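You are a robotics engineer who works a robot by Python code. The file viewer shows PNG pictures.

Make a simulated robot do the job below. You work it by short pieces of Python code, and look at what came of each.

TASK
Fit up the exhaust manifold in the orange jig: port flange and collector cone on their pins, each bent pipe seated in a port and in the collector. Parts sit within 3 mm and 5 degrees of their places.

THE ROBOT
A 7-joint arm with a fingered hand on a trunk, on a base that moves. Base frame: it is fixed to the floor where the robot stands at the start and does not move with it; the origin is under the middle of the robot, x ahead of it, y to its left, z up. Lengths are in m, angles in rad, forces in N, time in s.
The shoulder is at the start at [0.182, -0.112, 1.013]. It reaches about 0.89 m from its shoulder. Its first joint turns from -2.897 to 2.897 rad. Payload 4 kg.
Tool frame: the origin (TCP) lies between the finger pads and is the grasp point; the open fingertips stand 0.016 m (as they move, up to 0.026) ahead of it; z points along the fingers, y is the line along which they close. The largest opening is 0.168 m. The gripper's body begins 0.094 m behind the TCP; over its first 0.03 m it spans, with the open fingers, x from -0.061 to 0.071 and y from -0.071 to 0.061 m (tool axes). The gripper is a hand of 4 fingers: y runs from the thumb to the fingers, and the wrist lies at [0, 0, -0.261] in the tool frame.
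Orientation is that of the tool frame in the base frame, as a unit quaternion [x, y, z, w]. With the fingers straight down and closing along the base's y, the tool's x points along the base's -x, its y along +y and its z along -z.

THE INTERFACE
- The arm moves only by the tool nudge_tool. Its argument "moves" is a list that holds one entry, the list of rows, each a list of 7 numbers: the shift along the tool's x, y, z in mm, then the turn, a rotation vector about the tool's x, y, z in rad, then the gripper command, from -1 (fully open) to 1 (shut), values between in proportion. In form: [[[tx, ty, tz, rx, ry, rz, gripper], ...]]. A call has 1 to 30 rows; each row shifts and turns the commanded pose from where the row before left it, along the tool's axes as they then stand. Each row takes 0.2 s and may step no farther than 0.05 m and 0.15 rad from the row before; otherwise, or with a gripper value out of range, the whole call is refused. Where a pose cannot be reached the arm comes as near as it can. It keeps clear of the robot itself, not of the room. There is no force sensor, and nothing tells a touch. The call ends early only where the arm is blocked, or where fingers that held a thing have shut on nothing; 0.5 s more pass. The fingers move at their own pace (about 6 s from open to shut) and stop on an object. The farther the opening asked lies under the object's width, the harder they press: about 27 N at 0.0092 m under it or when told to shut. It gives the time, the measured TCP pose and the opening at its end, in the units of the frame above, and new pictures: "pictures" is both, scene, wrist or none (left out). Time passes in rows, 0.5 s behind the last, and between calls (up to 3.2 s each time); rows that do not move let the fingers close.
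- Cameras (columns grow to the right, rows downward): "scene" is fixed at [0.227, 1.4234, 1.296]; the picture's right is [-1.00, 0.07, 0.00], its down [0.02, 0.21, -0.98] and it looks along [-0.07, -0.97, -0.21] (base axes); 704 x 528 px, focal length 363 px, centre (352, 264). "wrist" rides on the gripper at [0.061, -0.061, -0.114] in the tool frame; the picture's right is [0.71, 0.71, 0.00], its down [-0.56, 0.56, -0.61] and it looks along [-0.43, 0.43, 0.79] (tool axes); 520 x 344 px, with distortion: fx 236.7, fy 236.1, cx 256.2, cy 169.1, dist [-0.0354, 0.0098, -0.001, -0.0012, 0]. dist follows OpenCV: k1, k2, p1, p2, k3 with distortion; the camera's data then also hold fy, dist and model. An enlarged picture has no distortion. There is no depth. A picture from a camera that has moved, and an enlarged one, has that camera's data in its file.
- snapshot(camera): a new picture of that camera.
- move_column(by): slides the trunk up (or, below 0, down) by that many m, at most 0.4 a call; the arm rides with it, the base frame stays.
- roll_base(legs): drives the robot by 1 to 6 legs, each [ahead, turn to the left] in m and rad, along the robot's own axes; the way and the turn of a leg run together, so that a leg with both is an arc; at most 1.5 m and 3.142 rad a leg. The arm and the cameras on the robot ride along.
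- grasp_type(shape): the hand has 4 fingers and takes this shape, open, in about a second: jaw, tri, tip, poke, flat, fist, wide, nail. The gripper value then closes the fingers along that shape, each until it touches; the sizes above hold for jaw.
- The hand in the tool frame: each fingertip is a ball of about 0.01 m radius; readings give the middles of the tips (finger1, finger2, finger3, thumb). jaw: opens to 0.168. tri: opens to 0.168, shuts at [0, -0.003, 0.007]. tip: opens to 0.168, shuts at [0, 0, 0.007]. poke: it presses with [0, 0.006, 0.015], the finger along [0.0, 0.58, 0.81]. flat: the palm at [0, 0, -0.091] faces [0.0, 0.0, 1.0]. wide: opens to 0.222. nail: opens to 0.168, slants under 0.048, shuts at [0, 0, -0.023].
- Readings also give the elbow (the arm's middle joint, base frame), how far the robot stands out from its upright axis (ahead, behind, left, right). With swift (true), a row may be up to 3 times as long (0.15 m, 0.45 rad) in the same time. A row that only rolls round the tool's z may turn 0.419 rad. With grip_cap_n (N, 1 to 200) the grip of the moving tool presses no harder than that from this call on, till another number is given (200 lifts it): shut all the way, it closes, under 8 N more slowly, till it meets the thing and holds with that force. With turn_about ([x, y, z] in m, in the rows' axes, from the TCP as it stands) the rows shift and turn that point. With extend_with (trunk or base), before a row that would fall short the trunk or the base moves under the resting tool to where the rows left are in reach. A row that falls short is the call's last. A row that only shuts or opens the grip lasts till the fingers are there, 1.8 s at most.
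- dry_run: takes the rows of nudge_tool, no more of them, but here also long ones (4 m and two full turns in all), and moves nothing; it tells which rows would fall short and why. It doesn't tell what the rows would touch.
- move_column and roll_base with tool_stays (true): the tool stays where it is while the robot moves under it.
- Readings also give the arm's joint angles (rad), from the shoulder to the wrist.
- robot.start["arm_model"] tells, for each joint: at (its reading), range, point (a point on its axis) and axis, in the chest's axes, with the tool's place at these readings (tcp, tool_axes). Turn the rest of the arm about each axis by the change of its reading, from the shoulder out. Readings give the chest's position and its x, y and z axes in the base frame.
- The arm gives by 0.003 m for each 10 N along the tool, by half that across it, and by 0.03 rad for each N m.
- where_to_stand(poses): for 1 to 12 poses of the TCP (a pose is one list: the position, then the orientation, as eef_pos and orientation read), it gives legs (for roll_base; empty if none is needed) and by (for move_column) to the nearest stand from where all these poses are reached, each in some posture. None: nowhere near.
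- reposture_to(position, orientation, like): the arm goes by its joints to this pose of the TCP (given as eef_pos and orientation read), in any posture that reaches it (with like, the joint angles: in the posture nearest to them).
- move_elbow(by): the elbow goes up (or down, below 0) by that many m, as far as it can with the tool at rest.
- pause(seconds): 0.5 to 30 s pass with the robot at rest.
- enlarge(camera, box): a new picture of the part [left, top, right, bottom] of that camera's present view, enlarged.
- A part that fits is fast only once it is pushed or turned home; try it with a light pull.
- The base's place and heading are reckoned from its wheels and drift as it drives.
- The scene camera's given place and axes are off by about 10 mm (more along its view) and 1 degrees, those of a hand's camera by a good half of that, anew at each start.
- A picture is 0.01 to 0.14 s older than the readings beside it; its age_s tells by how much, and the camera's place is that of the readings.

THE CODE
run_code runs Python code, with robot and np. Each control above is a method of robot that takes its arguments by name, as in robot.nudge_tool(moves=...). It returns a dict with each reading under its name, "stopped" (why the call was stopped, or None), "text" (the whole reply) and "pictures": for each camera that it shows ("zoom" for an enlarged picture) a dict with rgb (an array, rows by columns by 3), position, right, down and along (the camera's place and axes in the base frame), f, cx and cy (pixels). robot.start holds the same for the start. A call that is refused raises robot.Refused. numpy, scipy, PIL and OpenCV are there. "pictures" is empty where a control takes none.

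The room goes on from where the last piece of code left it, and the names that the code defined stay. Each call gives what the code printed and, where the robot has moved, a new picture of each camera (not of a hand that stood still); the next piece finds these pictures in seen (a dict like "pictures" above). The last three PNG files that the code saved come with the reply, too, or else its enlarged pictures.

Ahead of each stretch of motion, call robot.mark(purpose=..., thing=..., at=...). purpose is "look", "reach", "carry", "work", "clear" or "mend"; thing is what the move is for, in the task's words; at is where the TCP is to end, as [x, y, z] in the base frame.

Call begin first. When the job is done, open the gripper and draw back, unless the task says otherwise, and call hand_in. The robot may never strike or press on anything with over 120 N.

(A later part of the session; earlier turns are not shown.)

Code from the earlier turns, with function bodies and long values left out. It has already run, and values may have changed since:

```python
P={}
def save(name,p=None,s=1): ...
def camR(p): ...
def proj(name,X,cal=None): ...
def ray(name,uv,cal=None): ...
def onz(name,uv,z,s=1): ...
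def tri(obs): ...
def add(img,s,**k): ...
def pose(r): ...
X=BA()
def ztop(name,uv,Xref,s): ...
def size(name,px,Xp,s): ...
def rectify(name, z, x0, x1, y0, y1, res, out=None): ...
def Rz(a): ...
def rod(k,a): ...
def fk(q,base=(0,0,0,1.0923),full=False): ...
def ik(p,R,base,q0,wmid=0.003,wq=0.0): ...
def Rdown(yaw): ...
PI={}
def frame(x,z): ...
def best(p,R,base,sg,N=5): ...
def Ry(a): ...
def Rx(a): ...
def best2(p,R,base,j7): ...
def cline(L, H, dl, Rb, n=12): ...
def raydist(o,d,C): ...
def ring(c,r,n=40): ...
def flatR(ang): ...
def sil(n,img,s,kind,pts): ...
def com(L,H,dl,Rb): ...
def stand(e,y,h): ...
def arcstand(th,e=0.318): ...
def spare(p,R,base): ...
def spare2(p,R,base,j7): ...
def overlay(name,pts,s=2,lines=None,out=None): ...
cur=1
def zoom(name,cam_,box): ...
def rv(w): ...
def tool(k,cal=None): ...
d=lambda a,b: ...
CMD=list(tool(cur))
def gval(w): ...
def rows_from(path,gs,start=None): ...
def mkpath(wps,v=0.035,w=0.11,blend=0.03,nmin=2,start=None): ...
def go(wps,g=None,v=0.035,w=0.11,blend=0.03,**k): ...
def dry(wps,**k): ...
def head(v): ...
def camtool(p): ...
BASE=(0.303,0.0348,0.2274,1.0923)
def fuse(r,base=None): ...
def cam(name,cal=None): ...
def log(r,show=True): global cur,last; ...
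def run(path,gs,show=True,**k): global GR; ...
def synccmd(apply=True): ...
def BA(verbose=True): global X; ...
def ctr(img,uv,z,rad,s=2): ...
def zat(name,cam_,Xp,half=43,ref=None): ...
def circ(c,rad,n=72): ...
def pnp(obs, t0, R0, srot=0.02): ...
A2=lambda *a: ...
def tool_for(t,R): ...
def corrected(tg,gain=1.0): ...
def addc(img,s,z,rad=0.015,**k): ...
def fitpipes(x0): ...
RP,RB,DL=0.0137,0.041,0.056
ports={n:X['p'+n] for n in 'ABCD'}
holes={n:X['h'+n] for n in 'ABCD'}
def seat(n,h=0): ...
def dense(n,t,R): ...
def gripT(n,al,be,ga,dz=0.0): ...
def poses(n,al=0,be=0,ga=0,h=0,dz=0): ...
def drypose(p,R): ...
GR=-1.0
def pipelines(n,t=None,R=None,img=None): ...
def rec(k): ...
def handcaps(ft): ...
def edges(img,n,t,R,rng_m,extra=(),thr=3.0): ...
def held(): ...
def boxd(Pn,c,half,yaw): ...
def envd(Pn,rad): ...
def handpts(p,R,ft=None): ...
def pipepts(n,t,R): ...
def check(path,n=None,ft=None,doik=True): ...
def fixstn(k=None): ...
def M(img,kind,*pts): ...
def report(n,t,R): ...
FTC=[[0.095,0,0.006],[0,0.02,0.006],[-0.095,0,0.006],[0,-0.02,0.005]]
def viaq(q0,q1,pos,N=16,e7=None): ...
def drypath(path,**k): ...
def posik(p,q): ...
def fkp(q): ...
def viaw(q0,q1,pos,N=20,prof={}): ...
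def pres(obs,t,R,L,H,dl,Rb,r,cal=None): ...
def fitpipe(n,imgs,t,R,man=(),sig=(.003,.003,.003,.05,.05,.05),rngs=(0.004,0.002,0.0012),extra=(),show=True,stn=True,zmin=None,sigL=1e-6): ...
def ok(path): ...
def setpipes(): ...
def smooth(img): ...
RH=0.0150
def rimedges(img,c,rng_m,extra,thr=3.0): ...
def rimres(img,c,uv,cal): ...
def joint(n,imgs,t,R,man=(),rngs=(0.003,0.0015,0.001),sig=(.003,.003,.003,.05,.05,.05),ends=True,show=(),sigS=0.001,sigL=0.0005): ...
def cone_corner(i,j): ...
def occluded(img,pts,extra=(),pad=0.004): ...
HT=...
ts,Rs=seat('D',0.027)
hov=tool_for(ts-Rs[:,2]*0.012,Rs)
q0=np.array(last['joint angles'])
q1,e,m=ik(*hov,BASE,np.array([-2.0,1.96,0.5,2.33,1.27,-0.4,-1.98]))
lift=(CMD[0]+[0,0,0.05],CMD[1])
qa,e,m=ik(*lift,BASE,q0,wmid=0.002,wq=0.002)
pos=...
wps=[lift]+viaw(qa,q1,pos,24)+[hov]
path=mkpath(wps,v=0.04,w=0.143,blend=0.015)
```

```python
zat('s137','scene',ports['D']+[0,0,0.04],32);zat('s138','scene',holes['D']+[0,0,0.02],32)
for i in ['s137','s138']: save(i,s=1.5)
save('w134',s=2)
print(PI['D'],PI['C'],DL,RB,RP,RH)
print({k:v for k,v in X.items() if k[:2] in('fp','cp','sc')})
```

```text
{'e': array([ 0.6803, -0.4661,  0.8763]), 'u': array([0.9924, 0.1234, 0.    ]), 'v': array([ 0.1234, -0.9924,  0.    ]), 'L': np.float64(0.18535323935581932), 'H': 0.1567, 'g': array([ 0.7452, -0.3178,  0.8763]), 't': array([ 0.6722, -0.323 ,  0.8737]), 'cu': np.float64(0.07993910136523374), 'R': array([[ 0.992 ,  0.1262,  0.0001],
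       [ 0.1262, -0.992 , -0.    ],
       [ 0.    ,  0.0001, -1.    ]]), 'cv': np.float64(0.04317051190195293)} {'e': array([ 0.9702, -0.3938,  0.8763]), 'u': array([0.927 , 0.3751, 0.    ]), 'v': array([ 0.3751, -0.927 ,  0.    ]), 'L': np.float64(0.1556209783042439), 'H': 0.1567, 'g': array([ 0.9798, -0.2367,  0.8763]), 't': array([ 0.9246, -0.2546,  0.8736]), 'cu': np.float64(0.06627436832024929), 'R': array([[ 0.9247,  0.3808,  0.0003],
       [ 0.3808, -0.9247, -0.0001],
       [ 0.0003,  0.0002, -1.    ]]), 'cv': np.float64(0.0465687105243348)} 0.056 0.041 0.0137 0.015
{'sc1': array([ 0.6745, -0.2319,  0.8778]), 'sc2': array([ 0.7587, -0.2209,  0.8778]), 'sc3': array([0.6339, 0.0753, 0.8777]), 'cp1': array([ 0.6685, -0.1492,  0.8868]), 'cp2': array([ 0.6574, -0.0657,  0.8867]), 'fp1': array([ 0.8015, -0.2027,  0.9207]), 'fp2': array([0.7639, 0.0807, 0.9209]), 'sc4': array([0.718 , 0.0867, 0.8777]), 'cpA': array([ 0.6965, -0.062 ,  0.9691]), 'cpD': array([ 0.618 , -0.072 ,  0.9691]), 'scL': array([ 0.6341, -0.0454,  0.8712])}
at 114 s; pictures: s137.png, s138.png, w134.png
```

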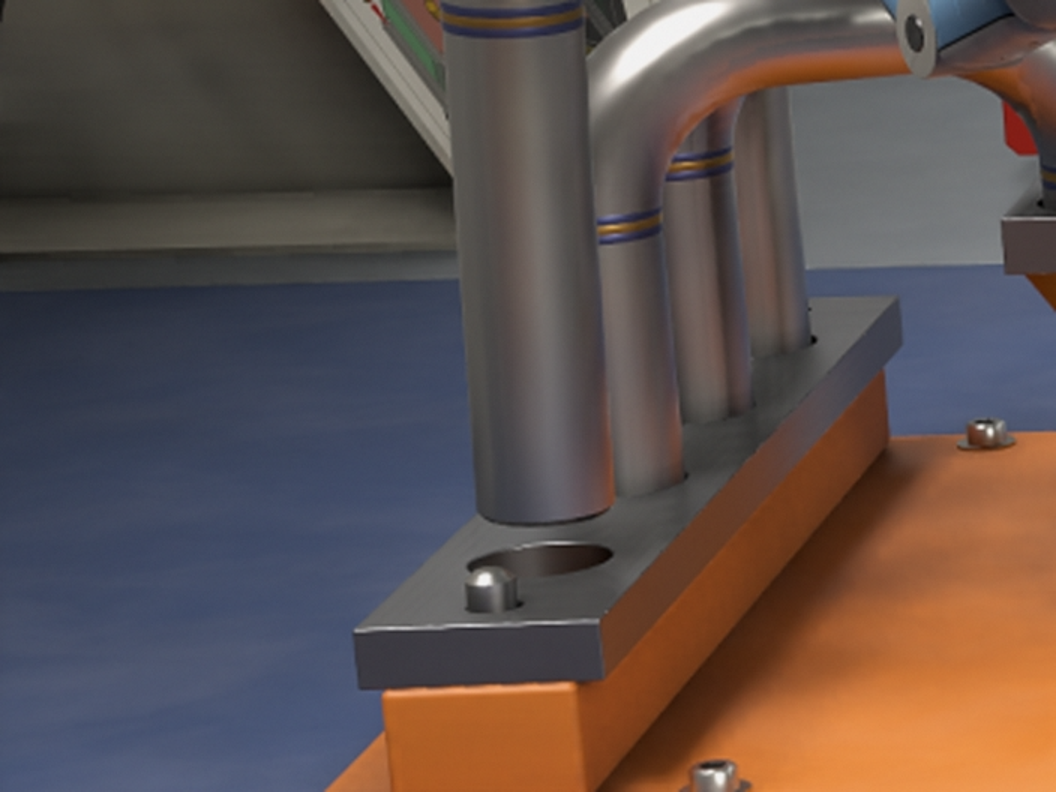

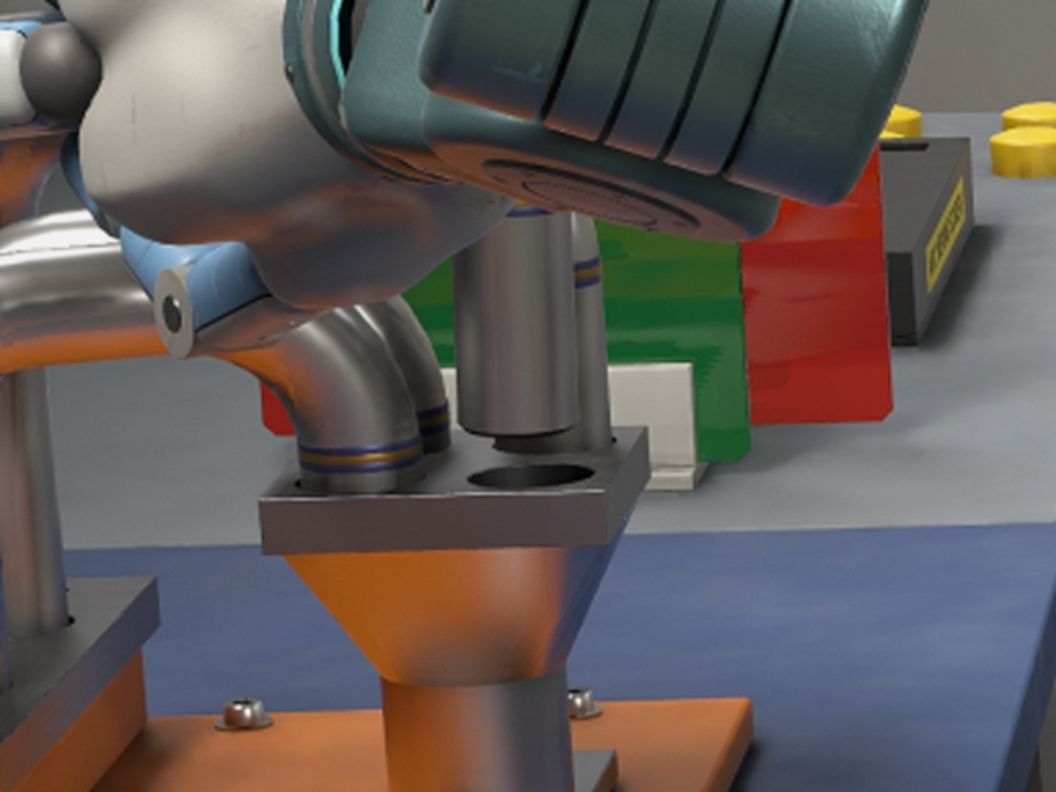

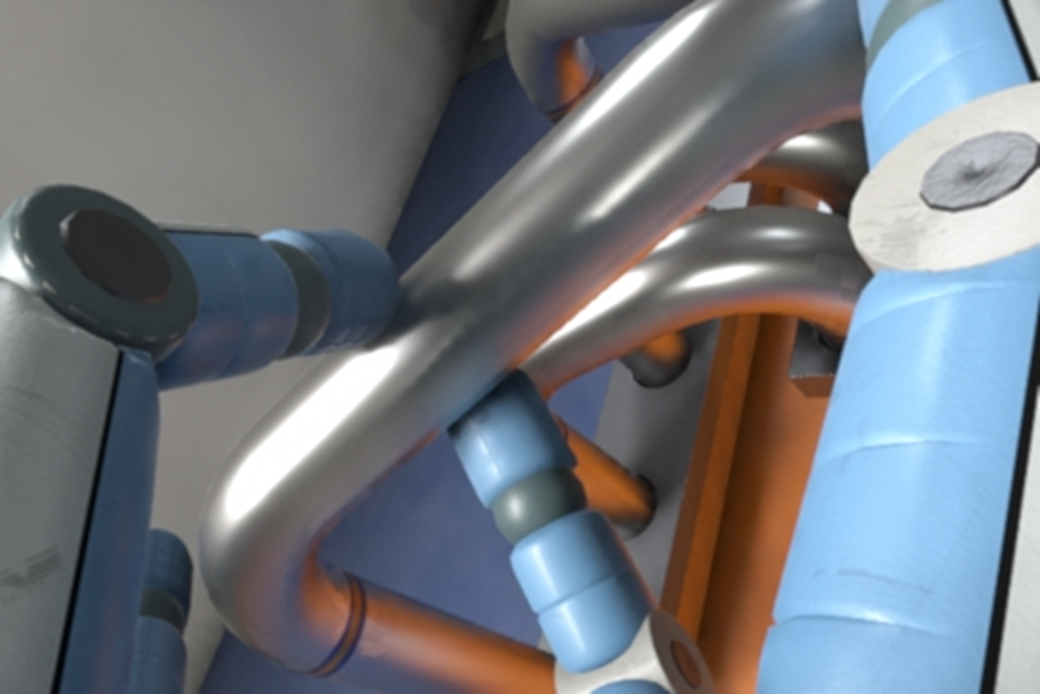

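```python
zat('w139','wrist',X['cpA'],45);zat('w140','wrist',X['fp2']+[0.01,-0.02,0.02],60)
for i in ['w139','w140']: overlay(i,{m:X[m] for m in X if m[:2] in('sc','fp','cp')},s=2,lines=[circ(ports[a],RH) for a in 'ABD']+[circ(holes['A'],RH)])
print(proj('w139',X['cpA'])*2,proj('w140',X['fp2'])*2, cone_corner(1,1))
```

```text
[508.8505 345.2839] [610.8581 559.4877] [ 0.6965 -0.0621  0.9691]
at 114 s; pictures: w139.png, w140.png
```

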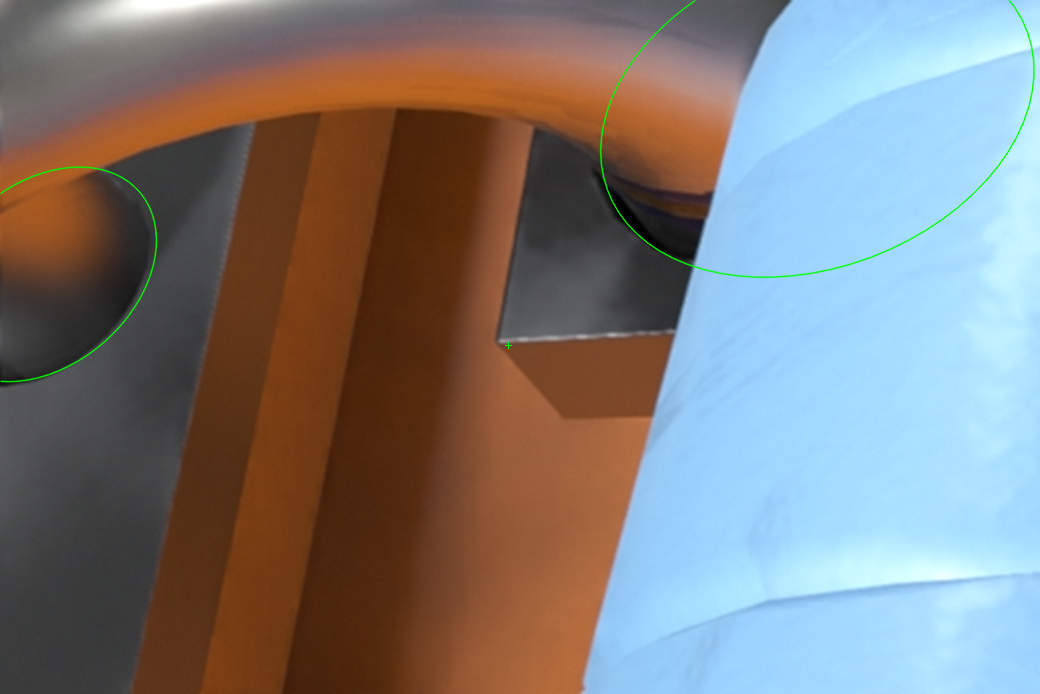

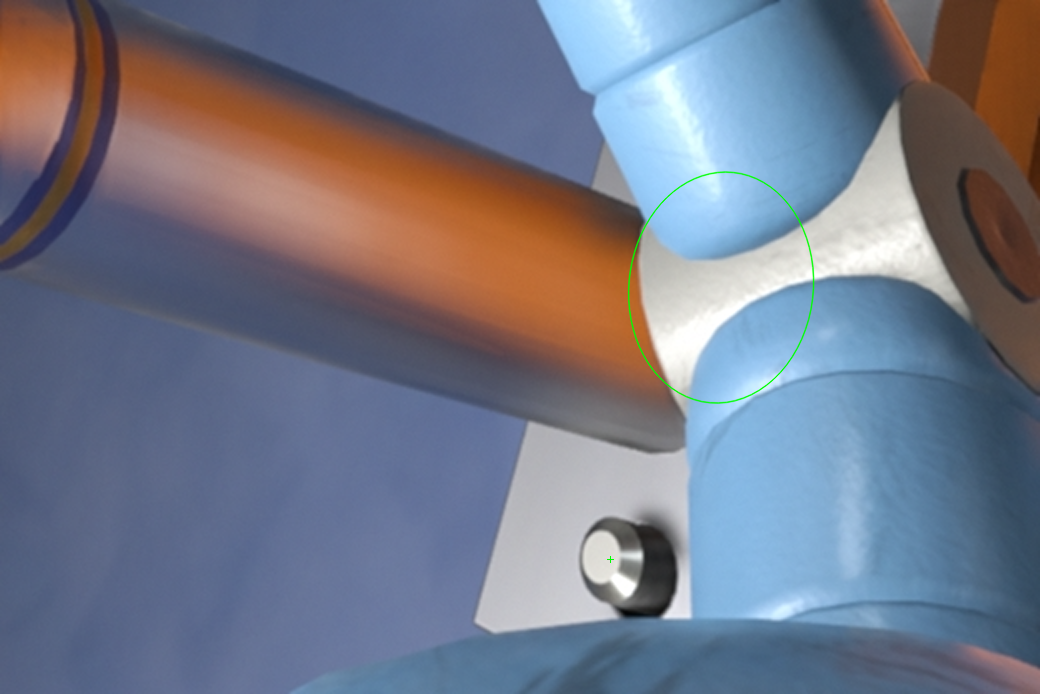

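```python
X['cpA']=cone_corner(1,1)
add('w139',2,cpA=(498,342));add('w140',2,fp2=(601,557))
man=M('s137','s',(446,50),(462,300),(476,490),(586,60),(612,490))+M('s137','r1',(545,524))+M('s138','s',(454,270),(459,420),(573,240),(578,415))+M('s138','r2',(518,436))+M('w140','s',(300,355),(560,428),(300,70),(560,178))+M('w134','s',(450,222),(530,148),(250,428),(200,530),(340,516),(420,453))
imgs=['w134','w135','w139','w140','s137','s138']
t_,R_=joint('D',imgs,*held(),man=man,rngs=(0.002,0.001),show=['w134','s137','s138'],sigS=0.0003,sigL=0.0004)
p,R=tool(cur);print((R.T@(t_-p),R.T@R_))
```

```text
pipe [-0.001   0.0019  0.0009  0.0397 -0.0706  0.0108] stn [-0.0006 -0.0001 -0.0007 -0.0003  0.0003  0.0004] L,H [-0.0004 -0.0001] flange [-0.0001  0.      0.0003] cone [-0.      0.0001 -0.0006] [('s137', 'pD', 46), ('s138', 'hD', 48)]
span 0.18495707200592335 0.18520734617868828 long-port [-5.8603  8.4102 14.2648] short-hole [ 1.5032  1.3578 12.6672] rot [ 0.0367 -0.066   0.0106]
(array([-0.0792,  0.0018, -0.0051]), array([[ 0.9898, -0.0173, -0.1411],
       [-0.0076,  0.9847, -0.174 ],
       [ 0.142 ,  0.1733,  0.9746]]))
at 114 s; pictures: w134.png, s137.png, s138.png
```

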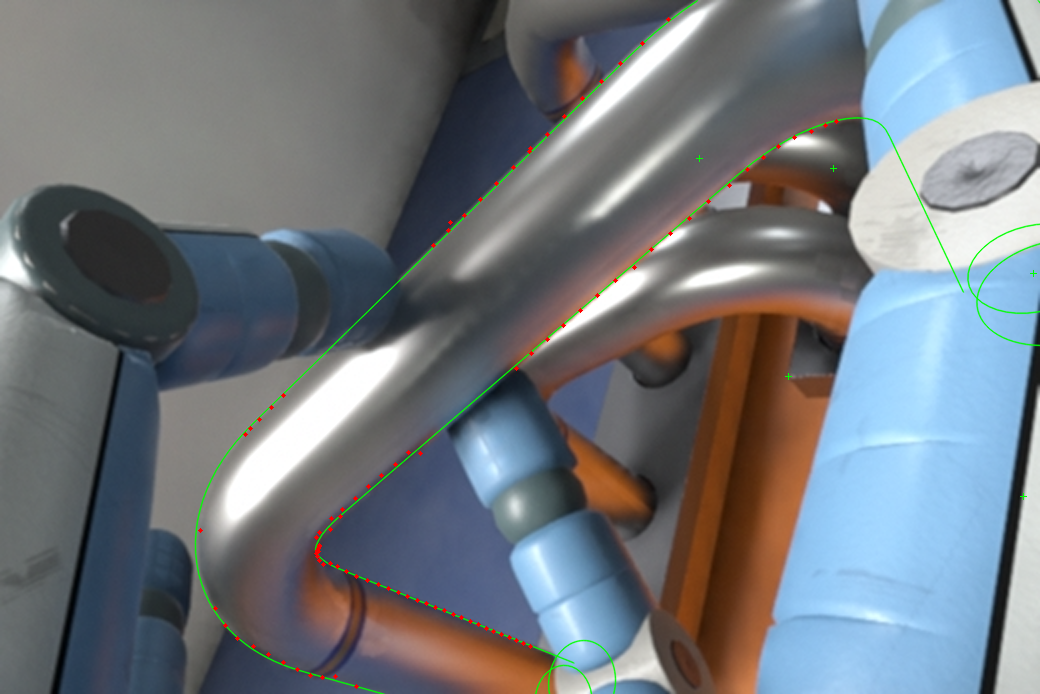

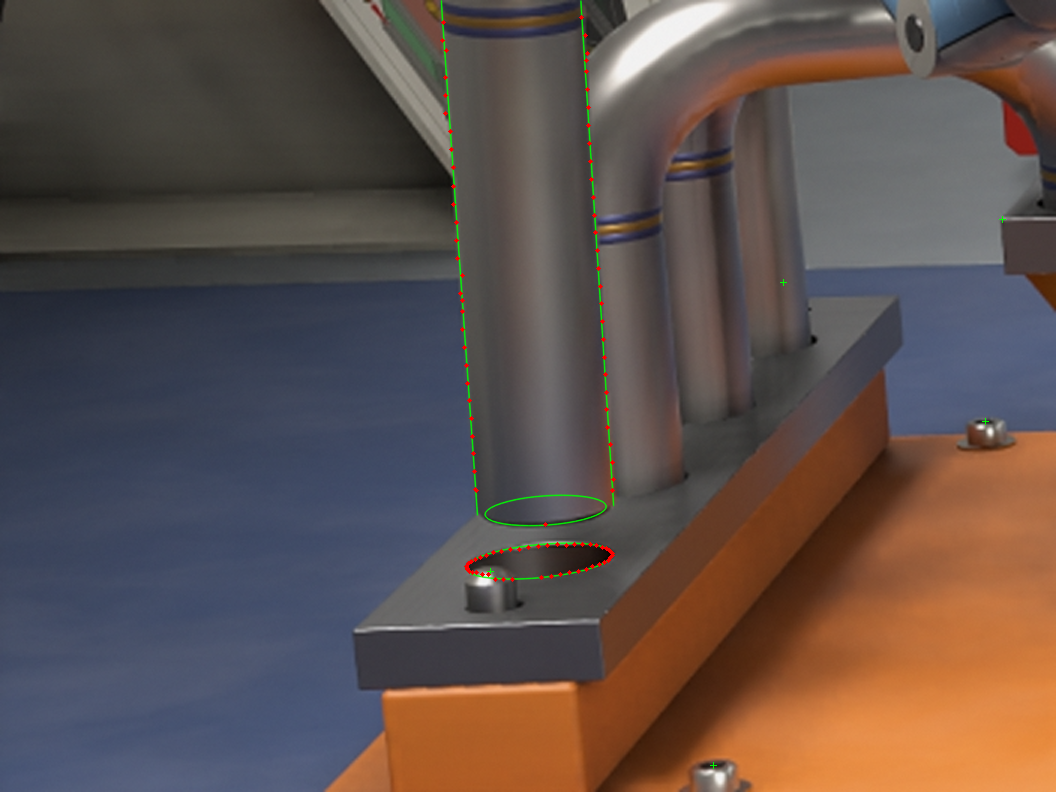

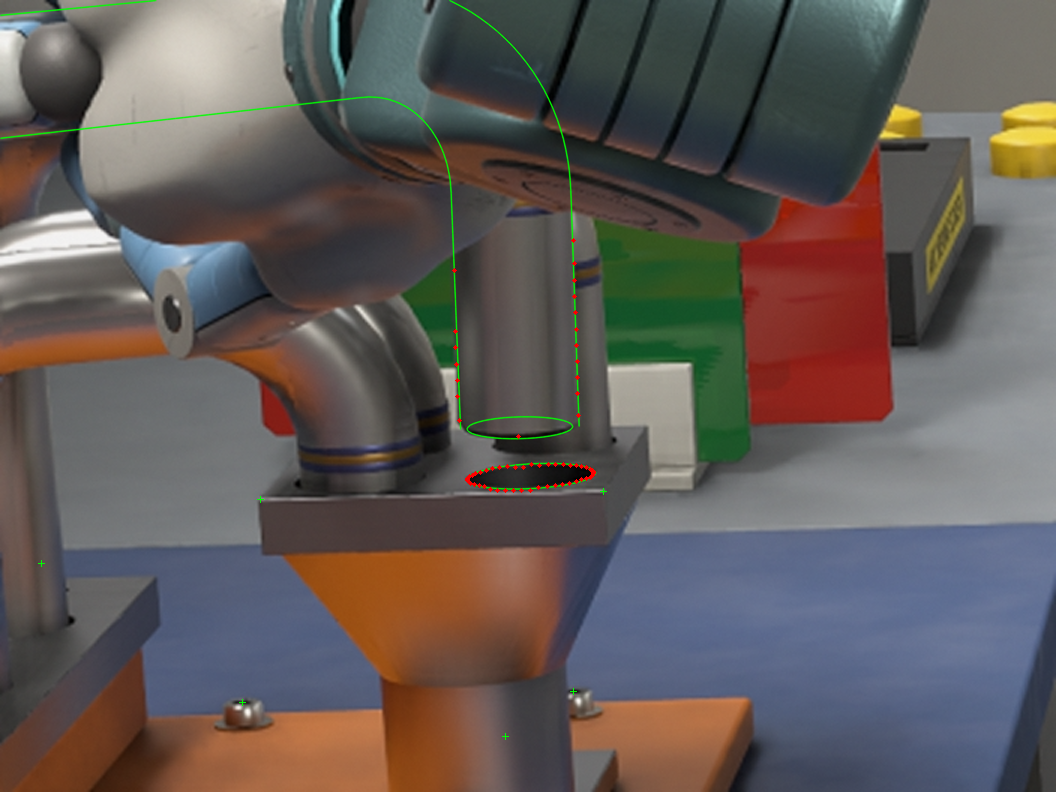

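```python
import copy
ports0=copy.deepcopy(ports);holes0=copy.deepcopy(holes)
def reset():
    PI['D']['L']=0.1852
    for a in 'ABCD': ports[a]=ports0[a].copy();holes[a]=holes0[a].copy()
reset()
man=M('s137','r1',(545,524))+M('s138','s',(454,270),(458,420))+M('s138','r2',(518,436))+M('w140','s',(300,355),(560,428),(640,448))
t_,R_=joint('D',imgs,t_,R_,man=man,rngs=(0.0012,0.001),show=['w140','w135','s138'],sigS=0.0002,sigL=0.0004)
p,R=tool(cur);HT=(R.T@(t_-p),R.T@R_);print(HT)
tg=corrected(tool_for(*seat('D',0.018)),0.7);print(tg[0],ik(*tg,BASE,np.array(last['joint angles'])), ik(*tool_for(*seat('D',0)),BASE,np.array(last['joint angles'])))
path=mkpath([tg],v=0.006,w=0.02);check(path,'D',ft=FTC);ok(path+[tool_for(*seat('D',0))])
```

```text
pipe [-0.0002 -0.     -0.     -0.0003  0.0011 -0.0014] stn [-0.0006 -0.0002 -0.0007 -0.0003  0.0004  0.0004] L,H [-0.0003 -0.0001] flange [-0.  0. -0.] cone [-0.      0.0001 -0.0002] [('s137', 'pD', 46), ('s138', 'hD', 48)]
span 0.1848662967645304 0.18519222798902885 long-port [-5.8973  8.3219 14.1946] short-hole [ 1.4163  1.5081 12.849 ] rot [ 0.0365 -0.0649  0.0092]
(array([-0.0793,  0.0018, -0.0051]), array([[ 0.99  , -0.016 , -0.14  ],
       [-0.0087,  0.9847, -0.1738],
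       [ 0.1406,  0.1733,  0.9748]]))
[ 0.7095 -0.0082  1.0757] (array([-1.9066,  1.8582,  0.4063,  2.2997,  1.2392, -0.2708, -2.1015]), np.float64(4.566019715758111e-05), np.float64(0.22683259974279224)) (array([-1.9191,  1.8681,  0.4751,  2.2943,  1.2571, -0.2851, -2.0387]), np.float64(4.8410956072585195e-05), np.float64(0.2089729440104824))
0 [ 0.703 -0.001  1.083] [-1.91  1.85  0.37  2.39  1.26 -0.34 -2.04] 0.0 hand (0.0473, 'setA') pipe (0.0103, 'cone')
1 [ 0.704 -0.003  1.082] [-1.95  1.88  0.39  2.35  1.26 -0.32 -2.06] 0.0 hand (0.0448, 'setA') pipe (0.0089, 'cone')
2 [ 0.706 -0.004  1.08 ] [-1.95  1.88  0.4   2.33  1.25 -0.3  -2.08] 0.0 hand (0.0421, 'setA') pipe (0.0073, 'cone')
3 [ 0.707 -0.006  1.078] [-1.93  1.88  0.4   2.31  1.25 -0.29 -2.09] 0.0 hand (0.0393, 'setA') pipe (0.0058, 'cone')
4 [ 0.709 -0.007  1.077] [-1.92  1.87  0.41  2.3   1.24 -0.28 -2.1 ] 0.0 hand (0.0369, 'setA') pipe (0.0042, 'flange')
5 [ 0.709 -0.008  1.076] [-1.91  1.86  0.41  2.3   1.24 -0.27 -2.1 ] 0.0 hand (0.0356, 'setA') pipe (0.0034, 'flange')
7 every row is in reach
at 114 s; pictures: scene, wrist, w140.png, w135.png, s138.png
```

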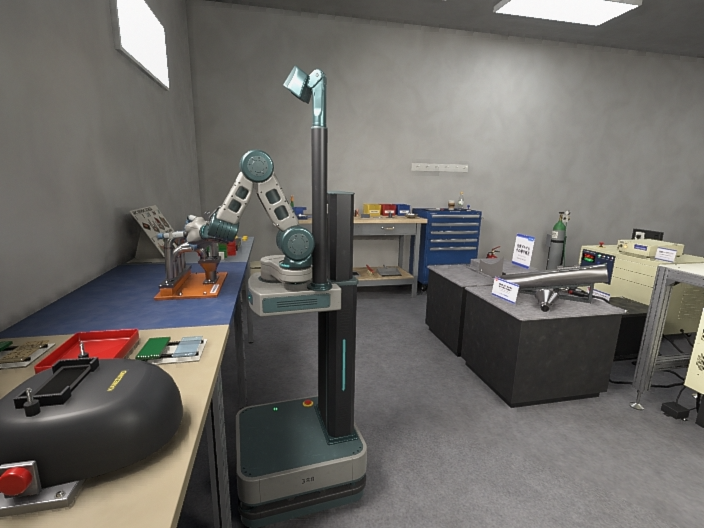

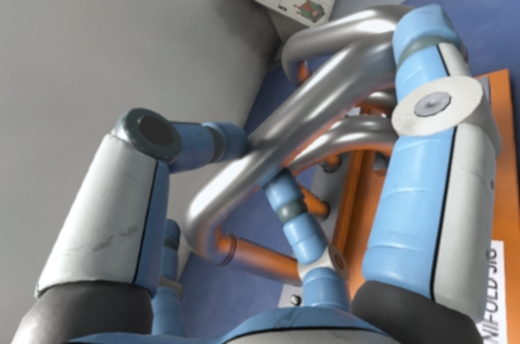

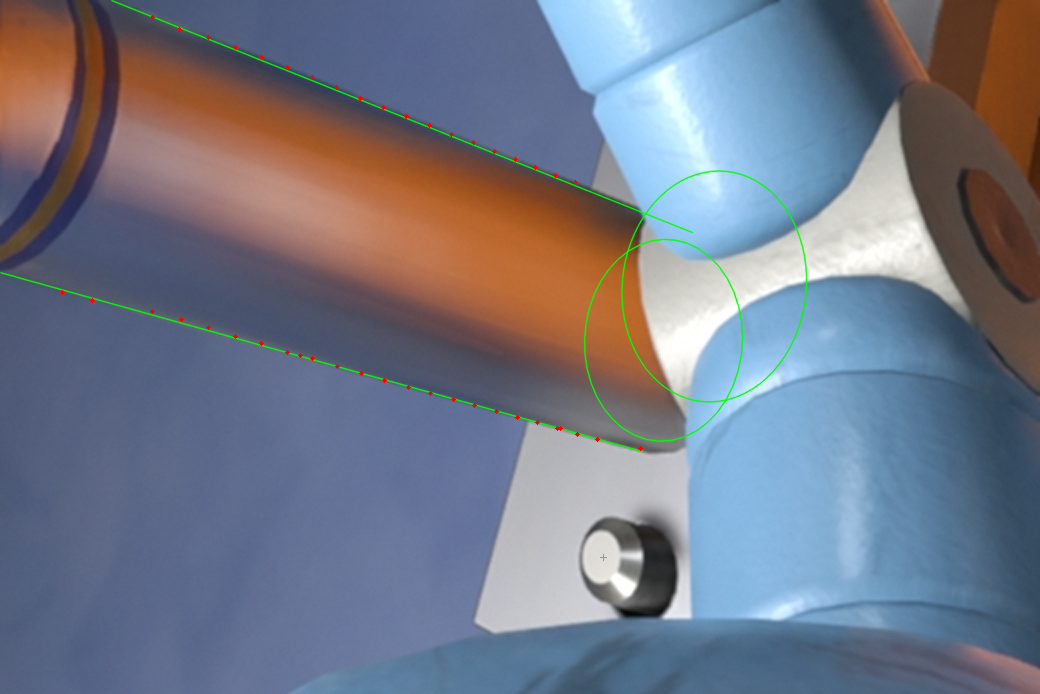

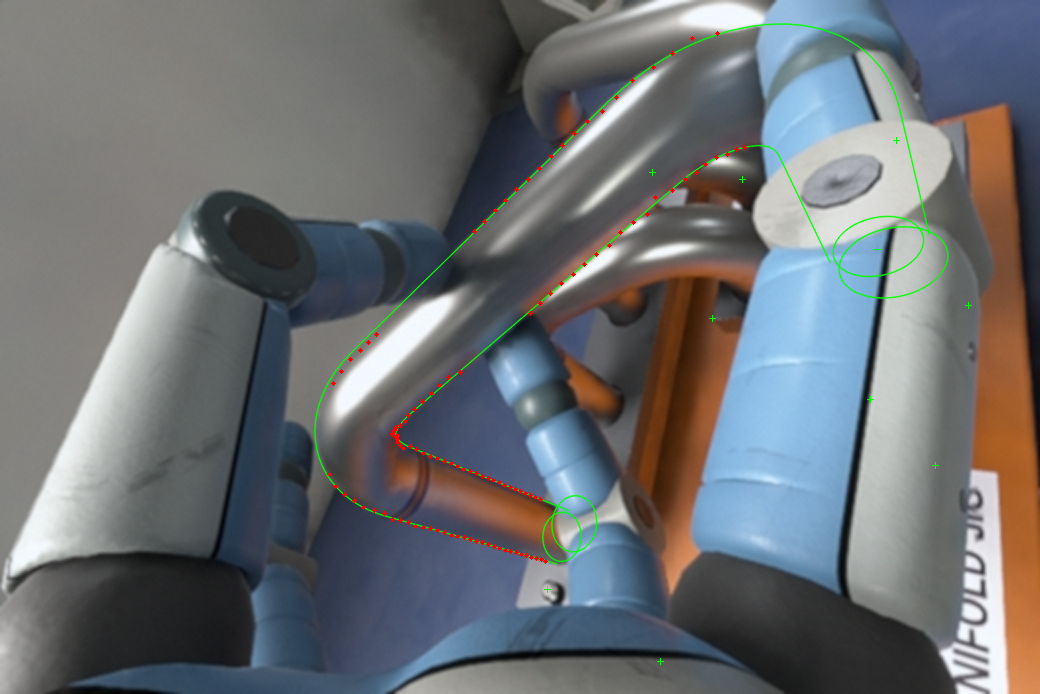

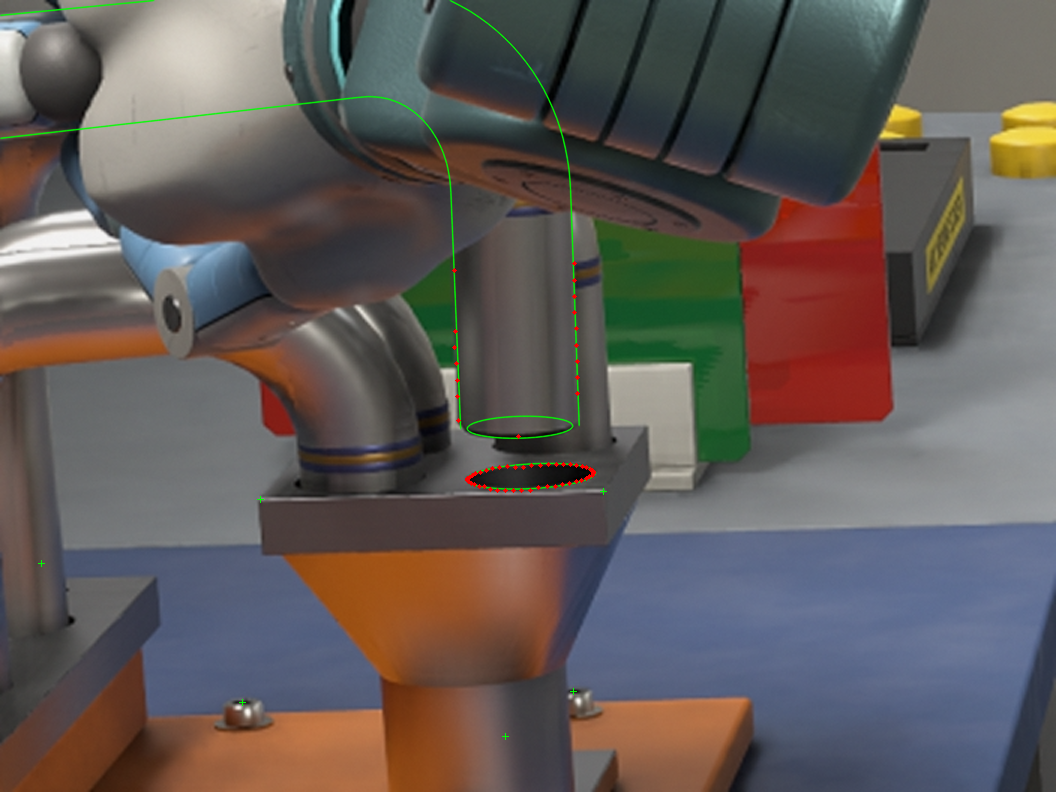

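```python
tg=corrected(tool_for(*seat('D',0.017)),0.7)
path=mkpath([tg],v=0.006,w=0.02);run(path,[GR]*len(path))
zoom('w141','wrist',[150,20,440,290]);zat('w142','wrist',X['cpA'],45);zat('w143','wrist',X['fp2']+[0.01,-0.02,0.02],60)
zat('s144','scene',ports['D']+[0,0,0.04],32);zat('s145','scene',holes['D']+[0,0,0.02],32)
t_,R_=held()
for i in ['w142','w143','s145']: overlay(i,{m:X[m] for m in X if m[:2] in('sc','fp','cp')},s=2 if i[0]=='w' else 1.5,lines=[circ(ports[a],RH) for a in 'ABD']+[circ(holes['D'],RH)]+pipelines('D',t_,R_,i)[:2])
print(proj('w142',X['cpA'])*2,proj('w143',X['fp2'])*2)
```

```text
stn 47 stopped None t=116.1 eef_pos=[0.7106, -0.0082, 1.076] orientation=[-0.255, 0.721, -0.61, 0.206] width=0.0272 fingertips=[[0.0999, 0.0005, 0.0039], [0.0002, 0.0202, 0.0048], [-0.0972, 0.0001, 0.0051], [0.0001, -0.0199, 0.005]] joint angles=[-1.799, 1.768, 0.379, 2.372, 1.246, -0.298, -2.059] chest position=[0.3027, 0.0346, 1.0928] trunk travel left (down, up)=[-0.577, 0.013]
  fused-cmd [ 0.2648 -0.7009 -0.0023] [ 0.0003 -0.0021 -0.0031] read-fused [0.8483 0.6605 1.2978]
[509.1322 343.1666] [626.0324 563.5921]
at 116 s; pictures: scene, wrist, w142.png, w143.png, s145.png
```

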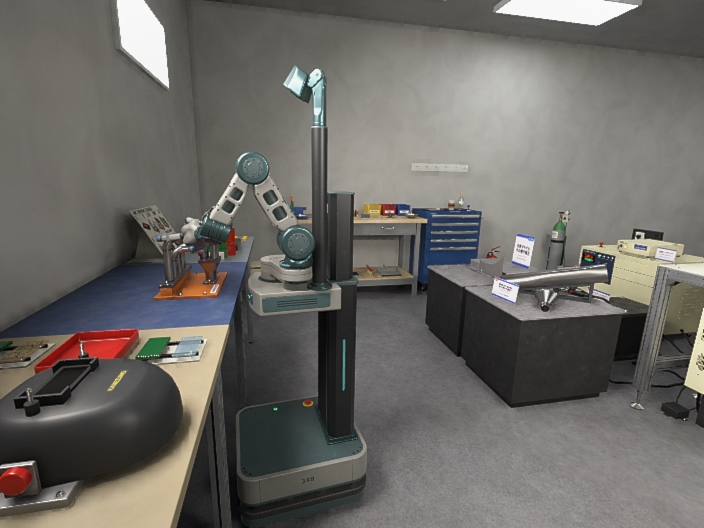

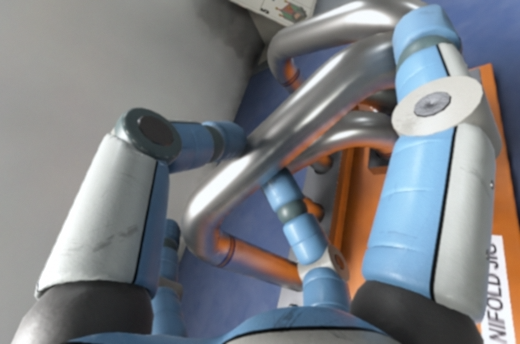

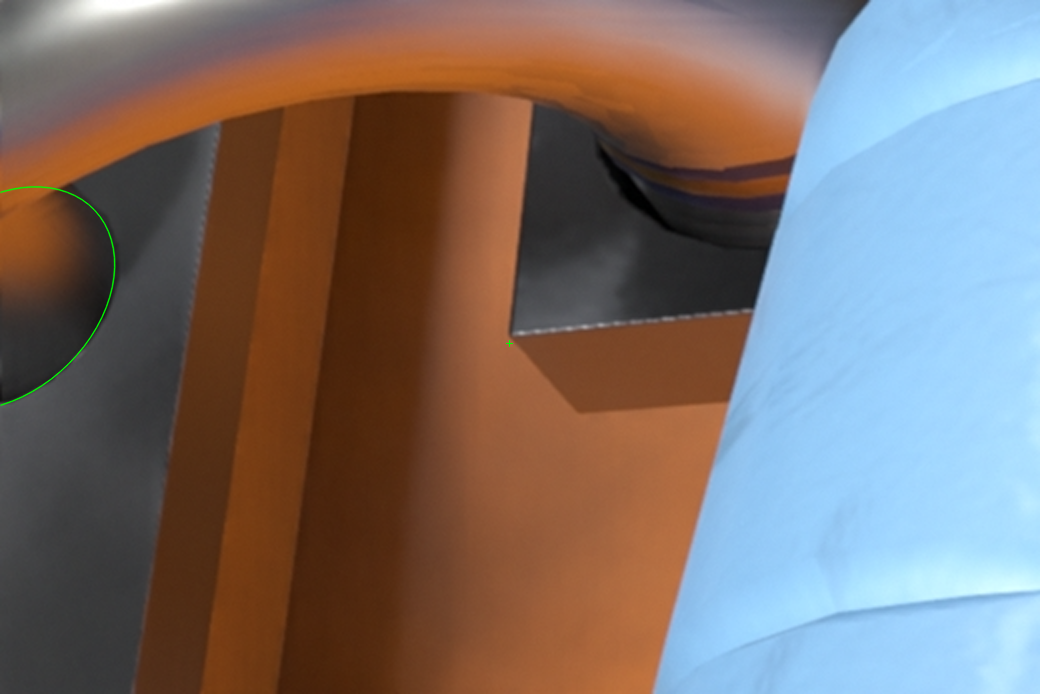

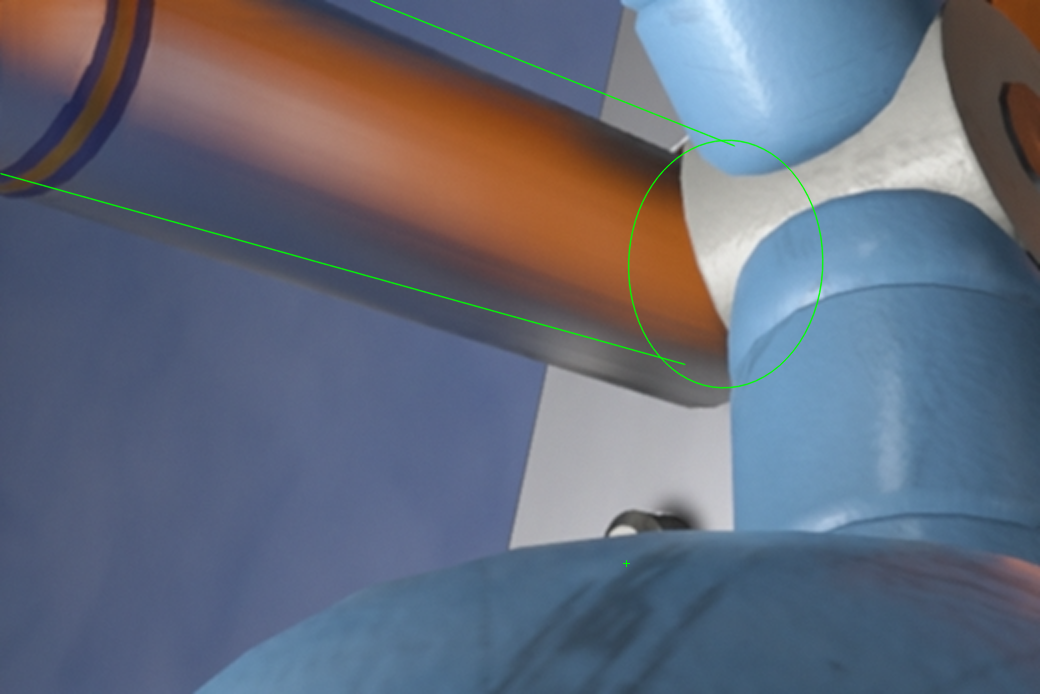

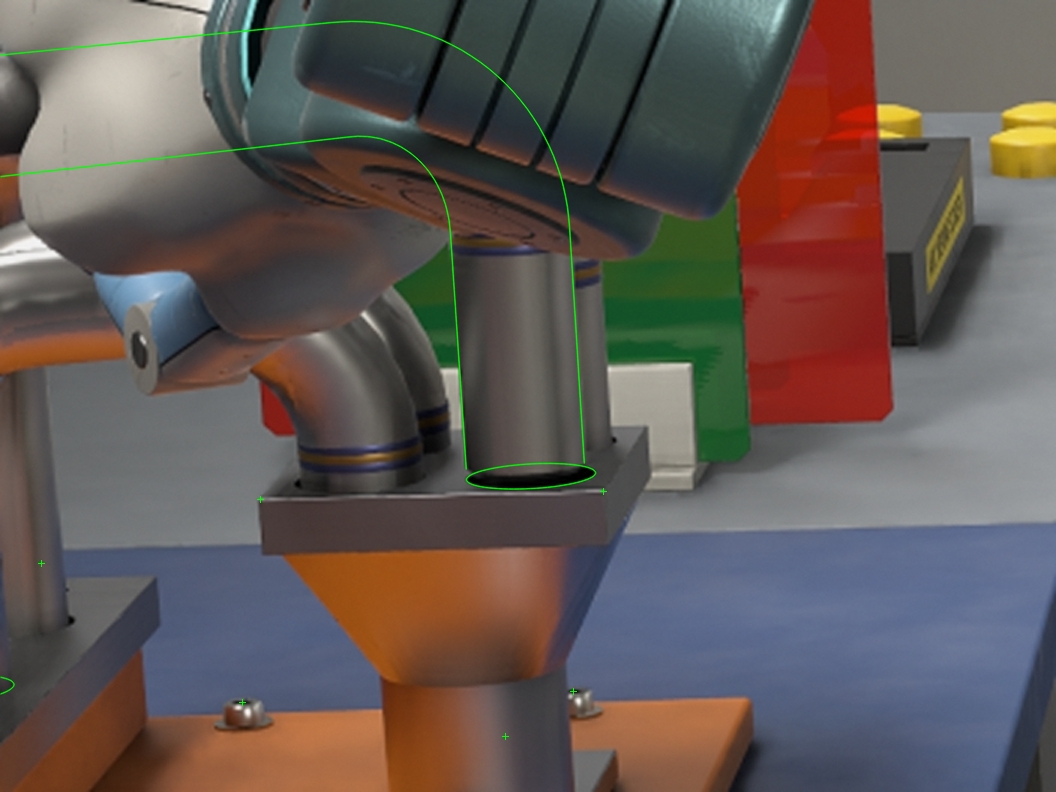

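```python
zoom('w146','wrist',[150,20,440,290]);zat('w147','wrist',X['fp2']+[0.01,-0.02,0.02],60)
zat('s148','scene',ports['D']+[0,0,0.04],32);zat('s149','scene',holes['D']+[0,0,0.02],32)
for i in ['w146','w147','s148']: overlay(i,{m:X[m] for m in X if m[:2] in('sc','fp','cp')},s=2 if i[0]=='w' else 1.5,lines=[circ(ports[a],RH) for a in 'ABD']+[circ(holes['D'],RH)]+pipelines('D',t_,R_,i)[:2])
for a,b in [('w141','w146'),('w143','w147'),('s144','s148')]: print(np.abs(P[a]['rgb'].astype(float)-P[b]['rgb']).mean())
```

```text
11.230935491021947
1.3496563954777212
0.8015282440886135
at 116 s; pictures: w146.png, w147.png, s148.png
```

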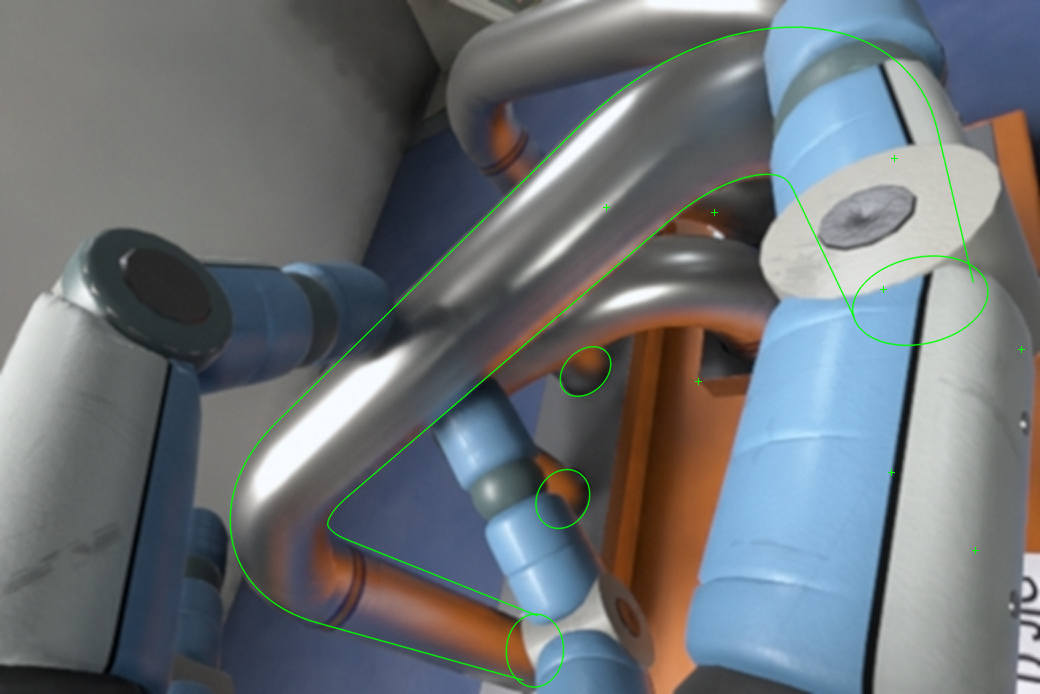

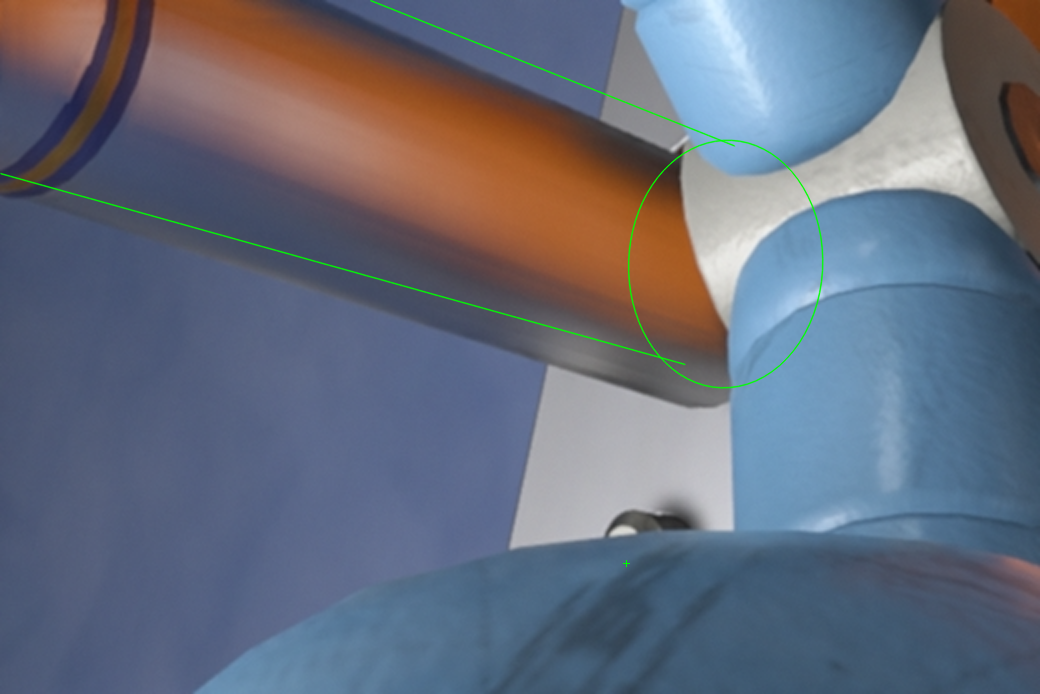

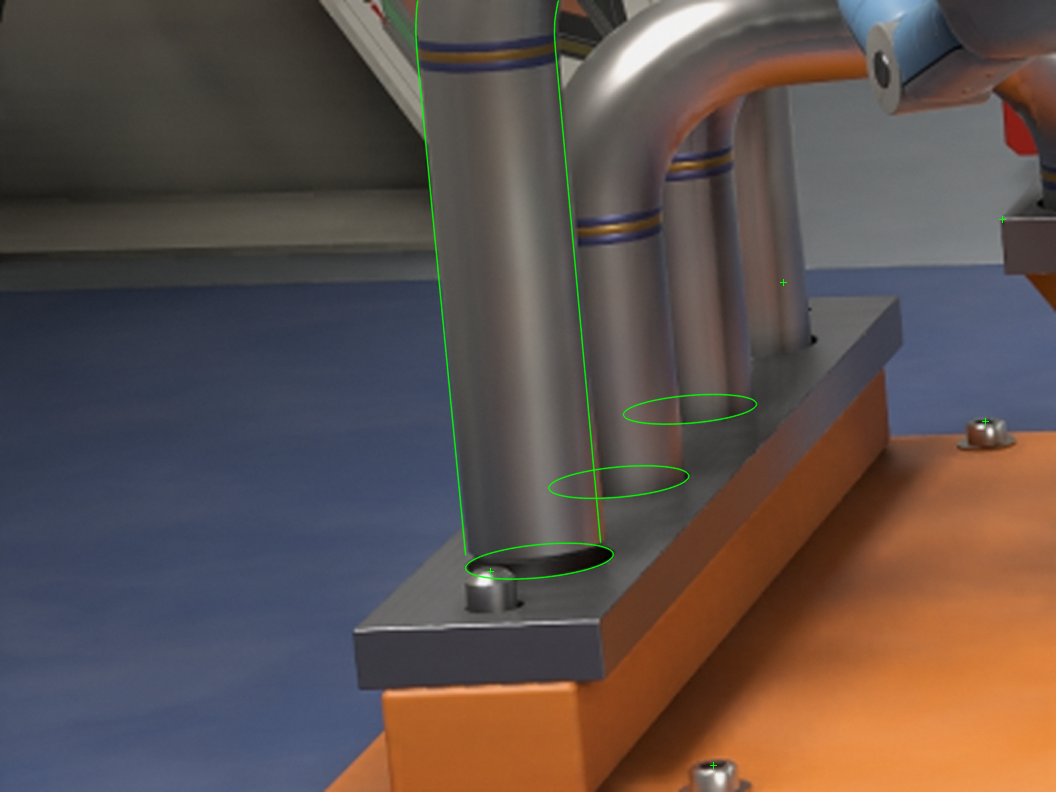

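```python
zat('w150','wrist',X['cpA'],45)
print(np.abs(P['w150']['rgb'].astype(float)-P['w142']['rgb']).mean())
add('w142',2,cpA=(512,335));add('w147',2,fp2=(621,553))
reset()
man=M('w147','s',(300,287),(560,369),(680,403),(400,32),(640,138))+M('w146','s',(322,531),(400,453),(590,132))+M('s148','r1',(540,557))+M('s149','r2',(527,472))
imgs=['w146','w147','w150','s148','s149']
t_,R_=joint('D',imgs,*held(),man=man,rngs=(0.002,0.0012,0.001),show=['w146','s148','s149'],sigS=0.0002,sigL=0.0004)
p,R=tool(cur);print((R.T@(t_-p),R.T@R_))
```

```text
10.680699031995863
pipe [-0.0004 -0.0033 -0.0049 -0.0337  0.0548  0.0066] stn [-0.0001  0.0008 -0.0004 -0.0002  0.0004  0.0008] L,H [0.0004 0.0001] flange [ 0.     -0.     -0.0001] cone [ 0.      0.     -0.0003] [('w146', 'pD', 1), ('w147', 'pD', 1), ('s148', 'pD', 38), ('s149', 'hD', 40)]
span 0.18558202737776452 0.1851619448078384 long-port [-1.996   4.8532  6.5698] short-hole [-8.6276 10.2756  5.2208] rot [-0.0303  0.055   0.0089]
(array([-0.0791, -0.0024, -0.0057]), array([[ 0.9962, -0.0192, -0.0854],
       [ 0.007 ,  0.99  , -0.1407],
       [ 0.0872,  0.1396,  0.9864]]))
at 116 s; pictures: w146.png, s148.png, s149.png
```

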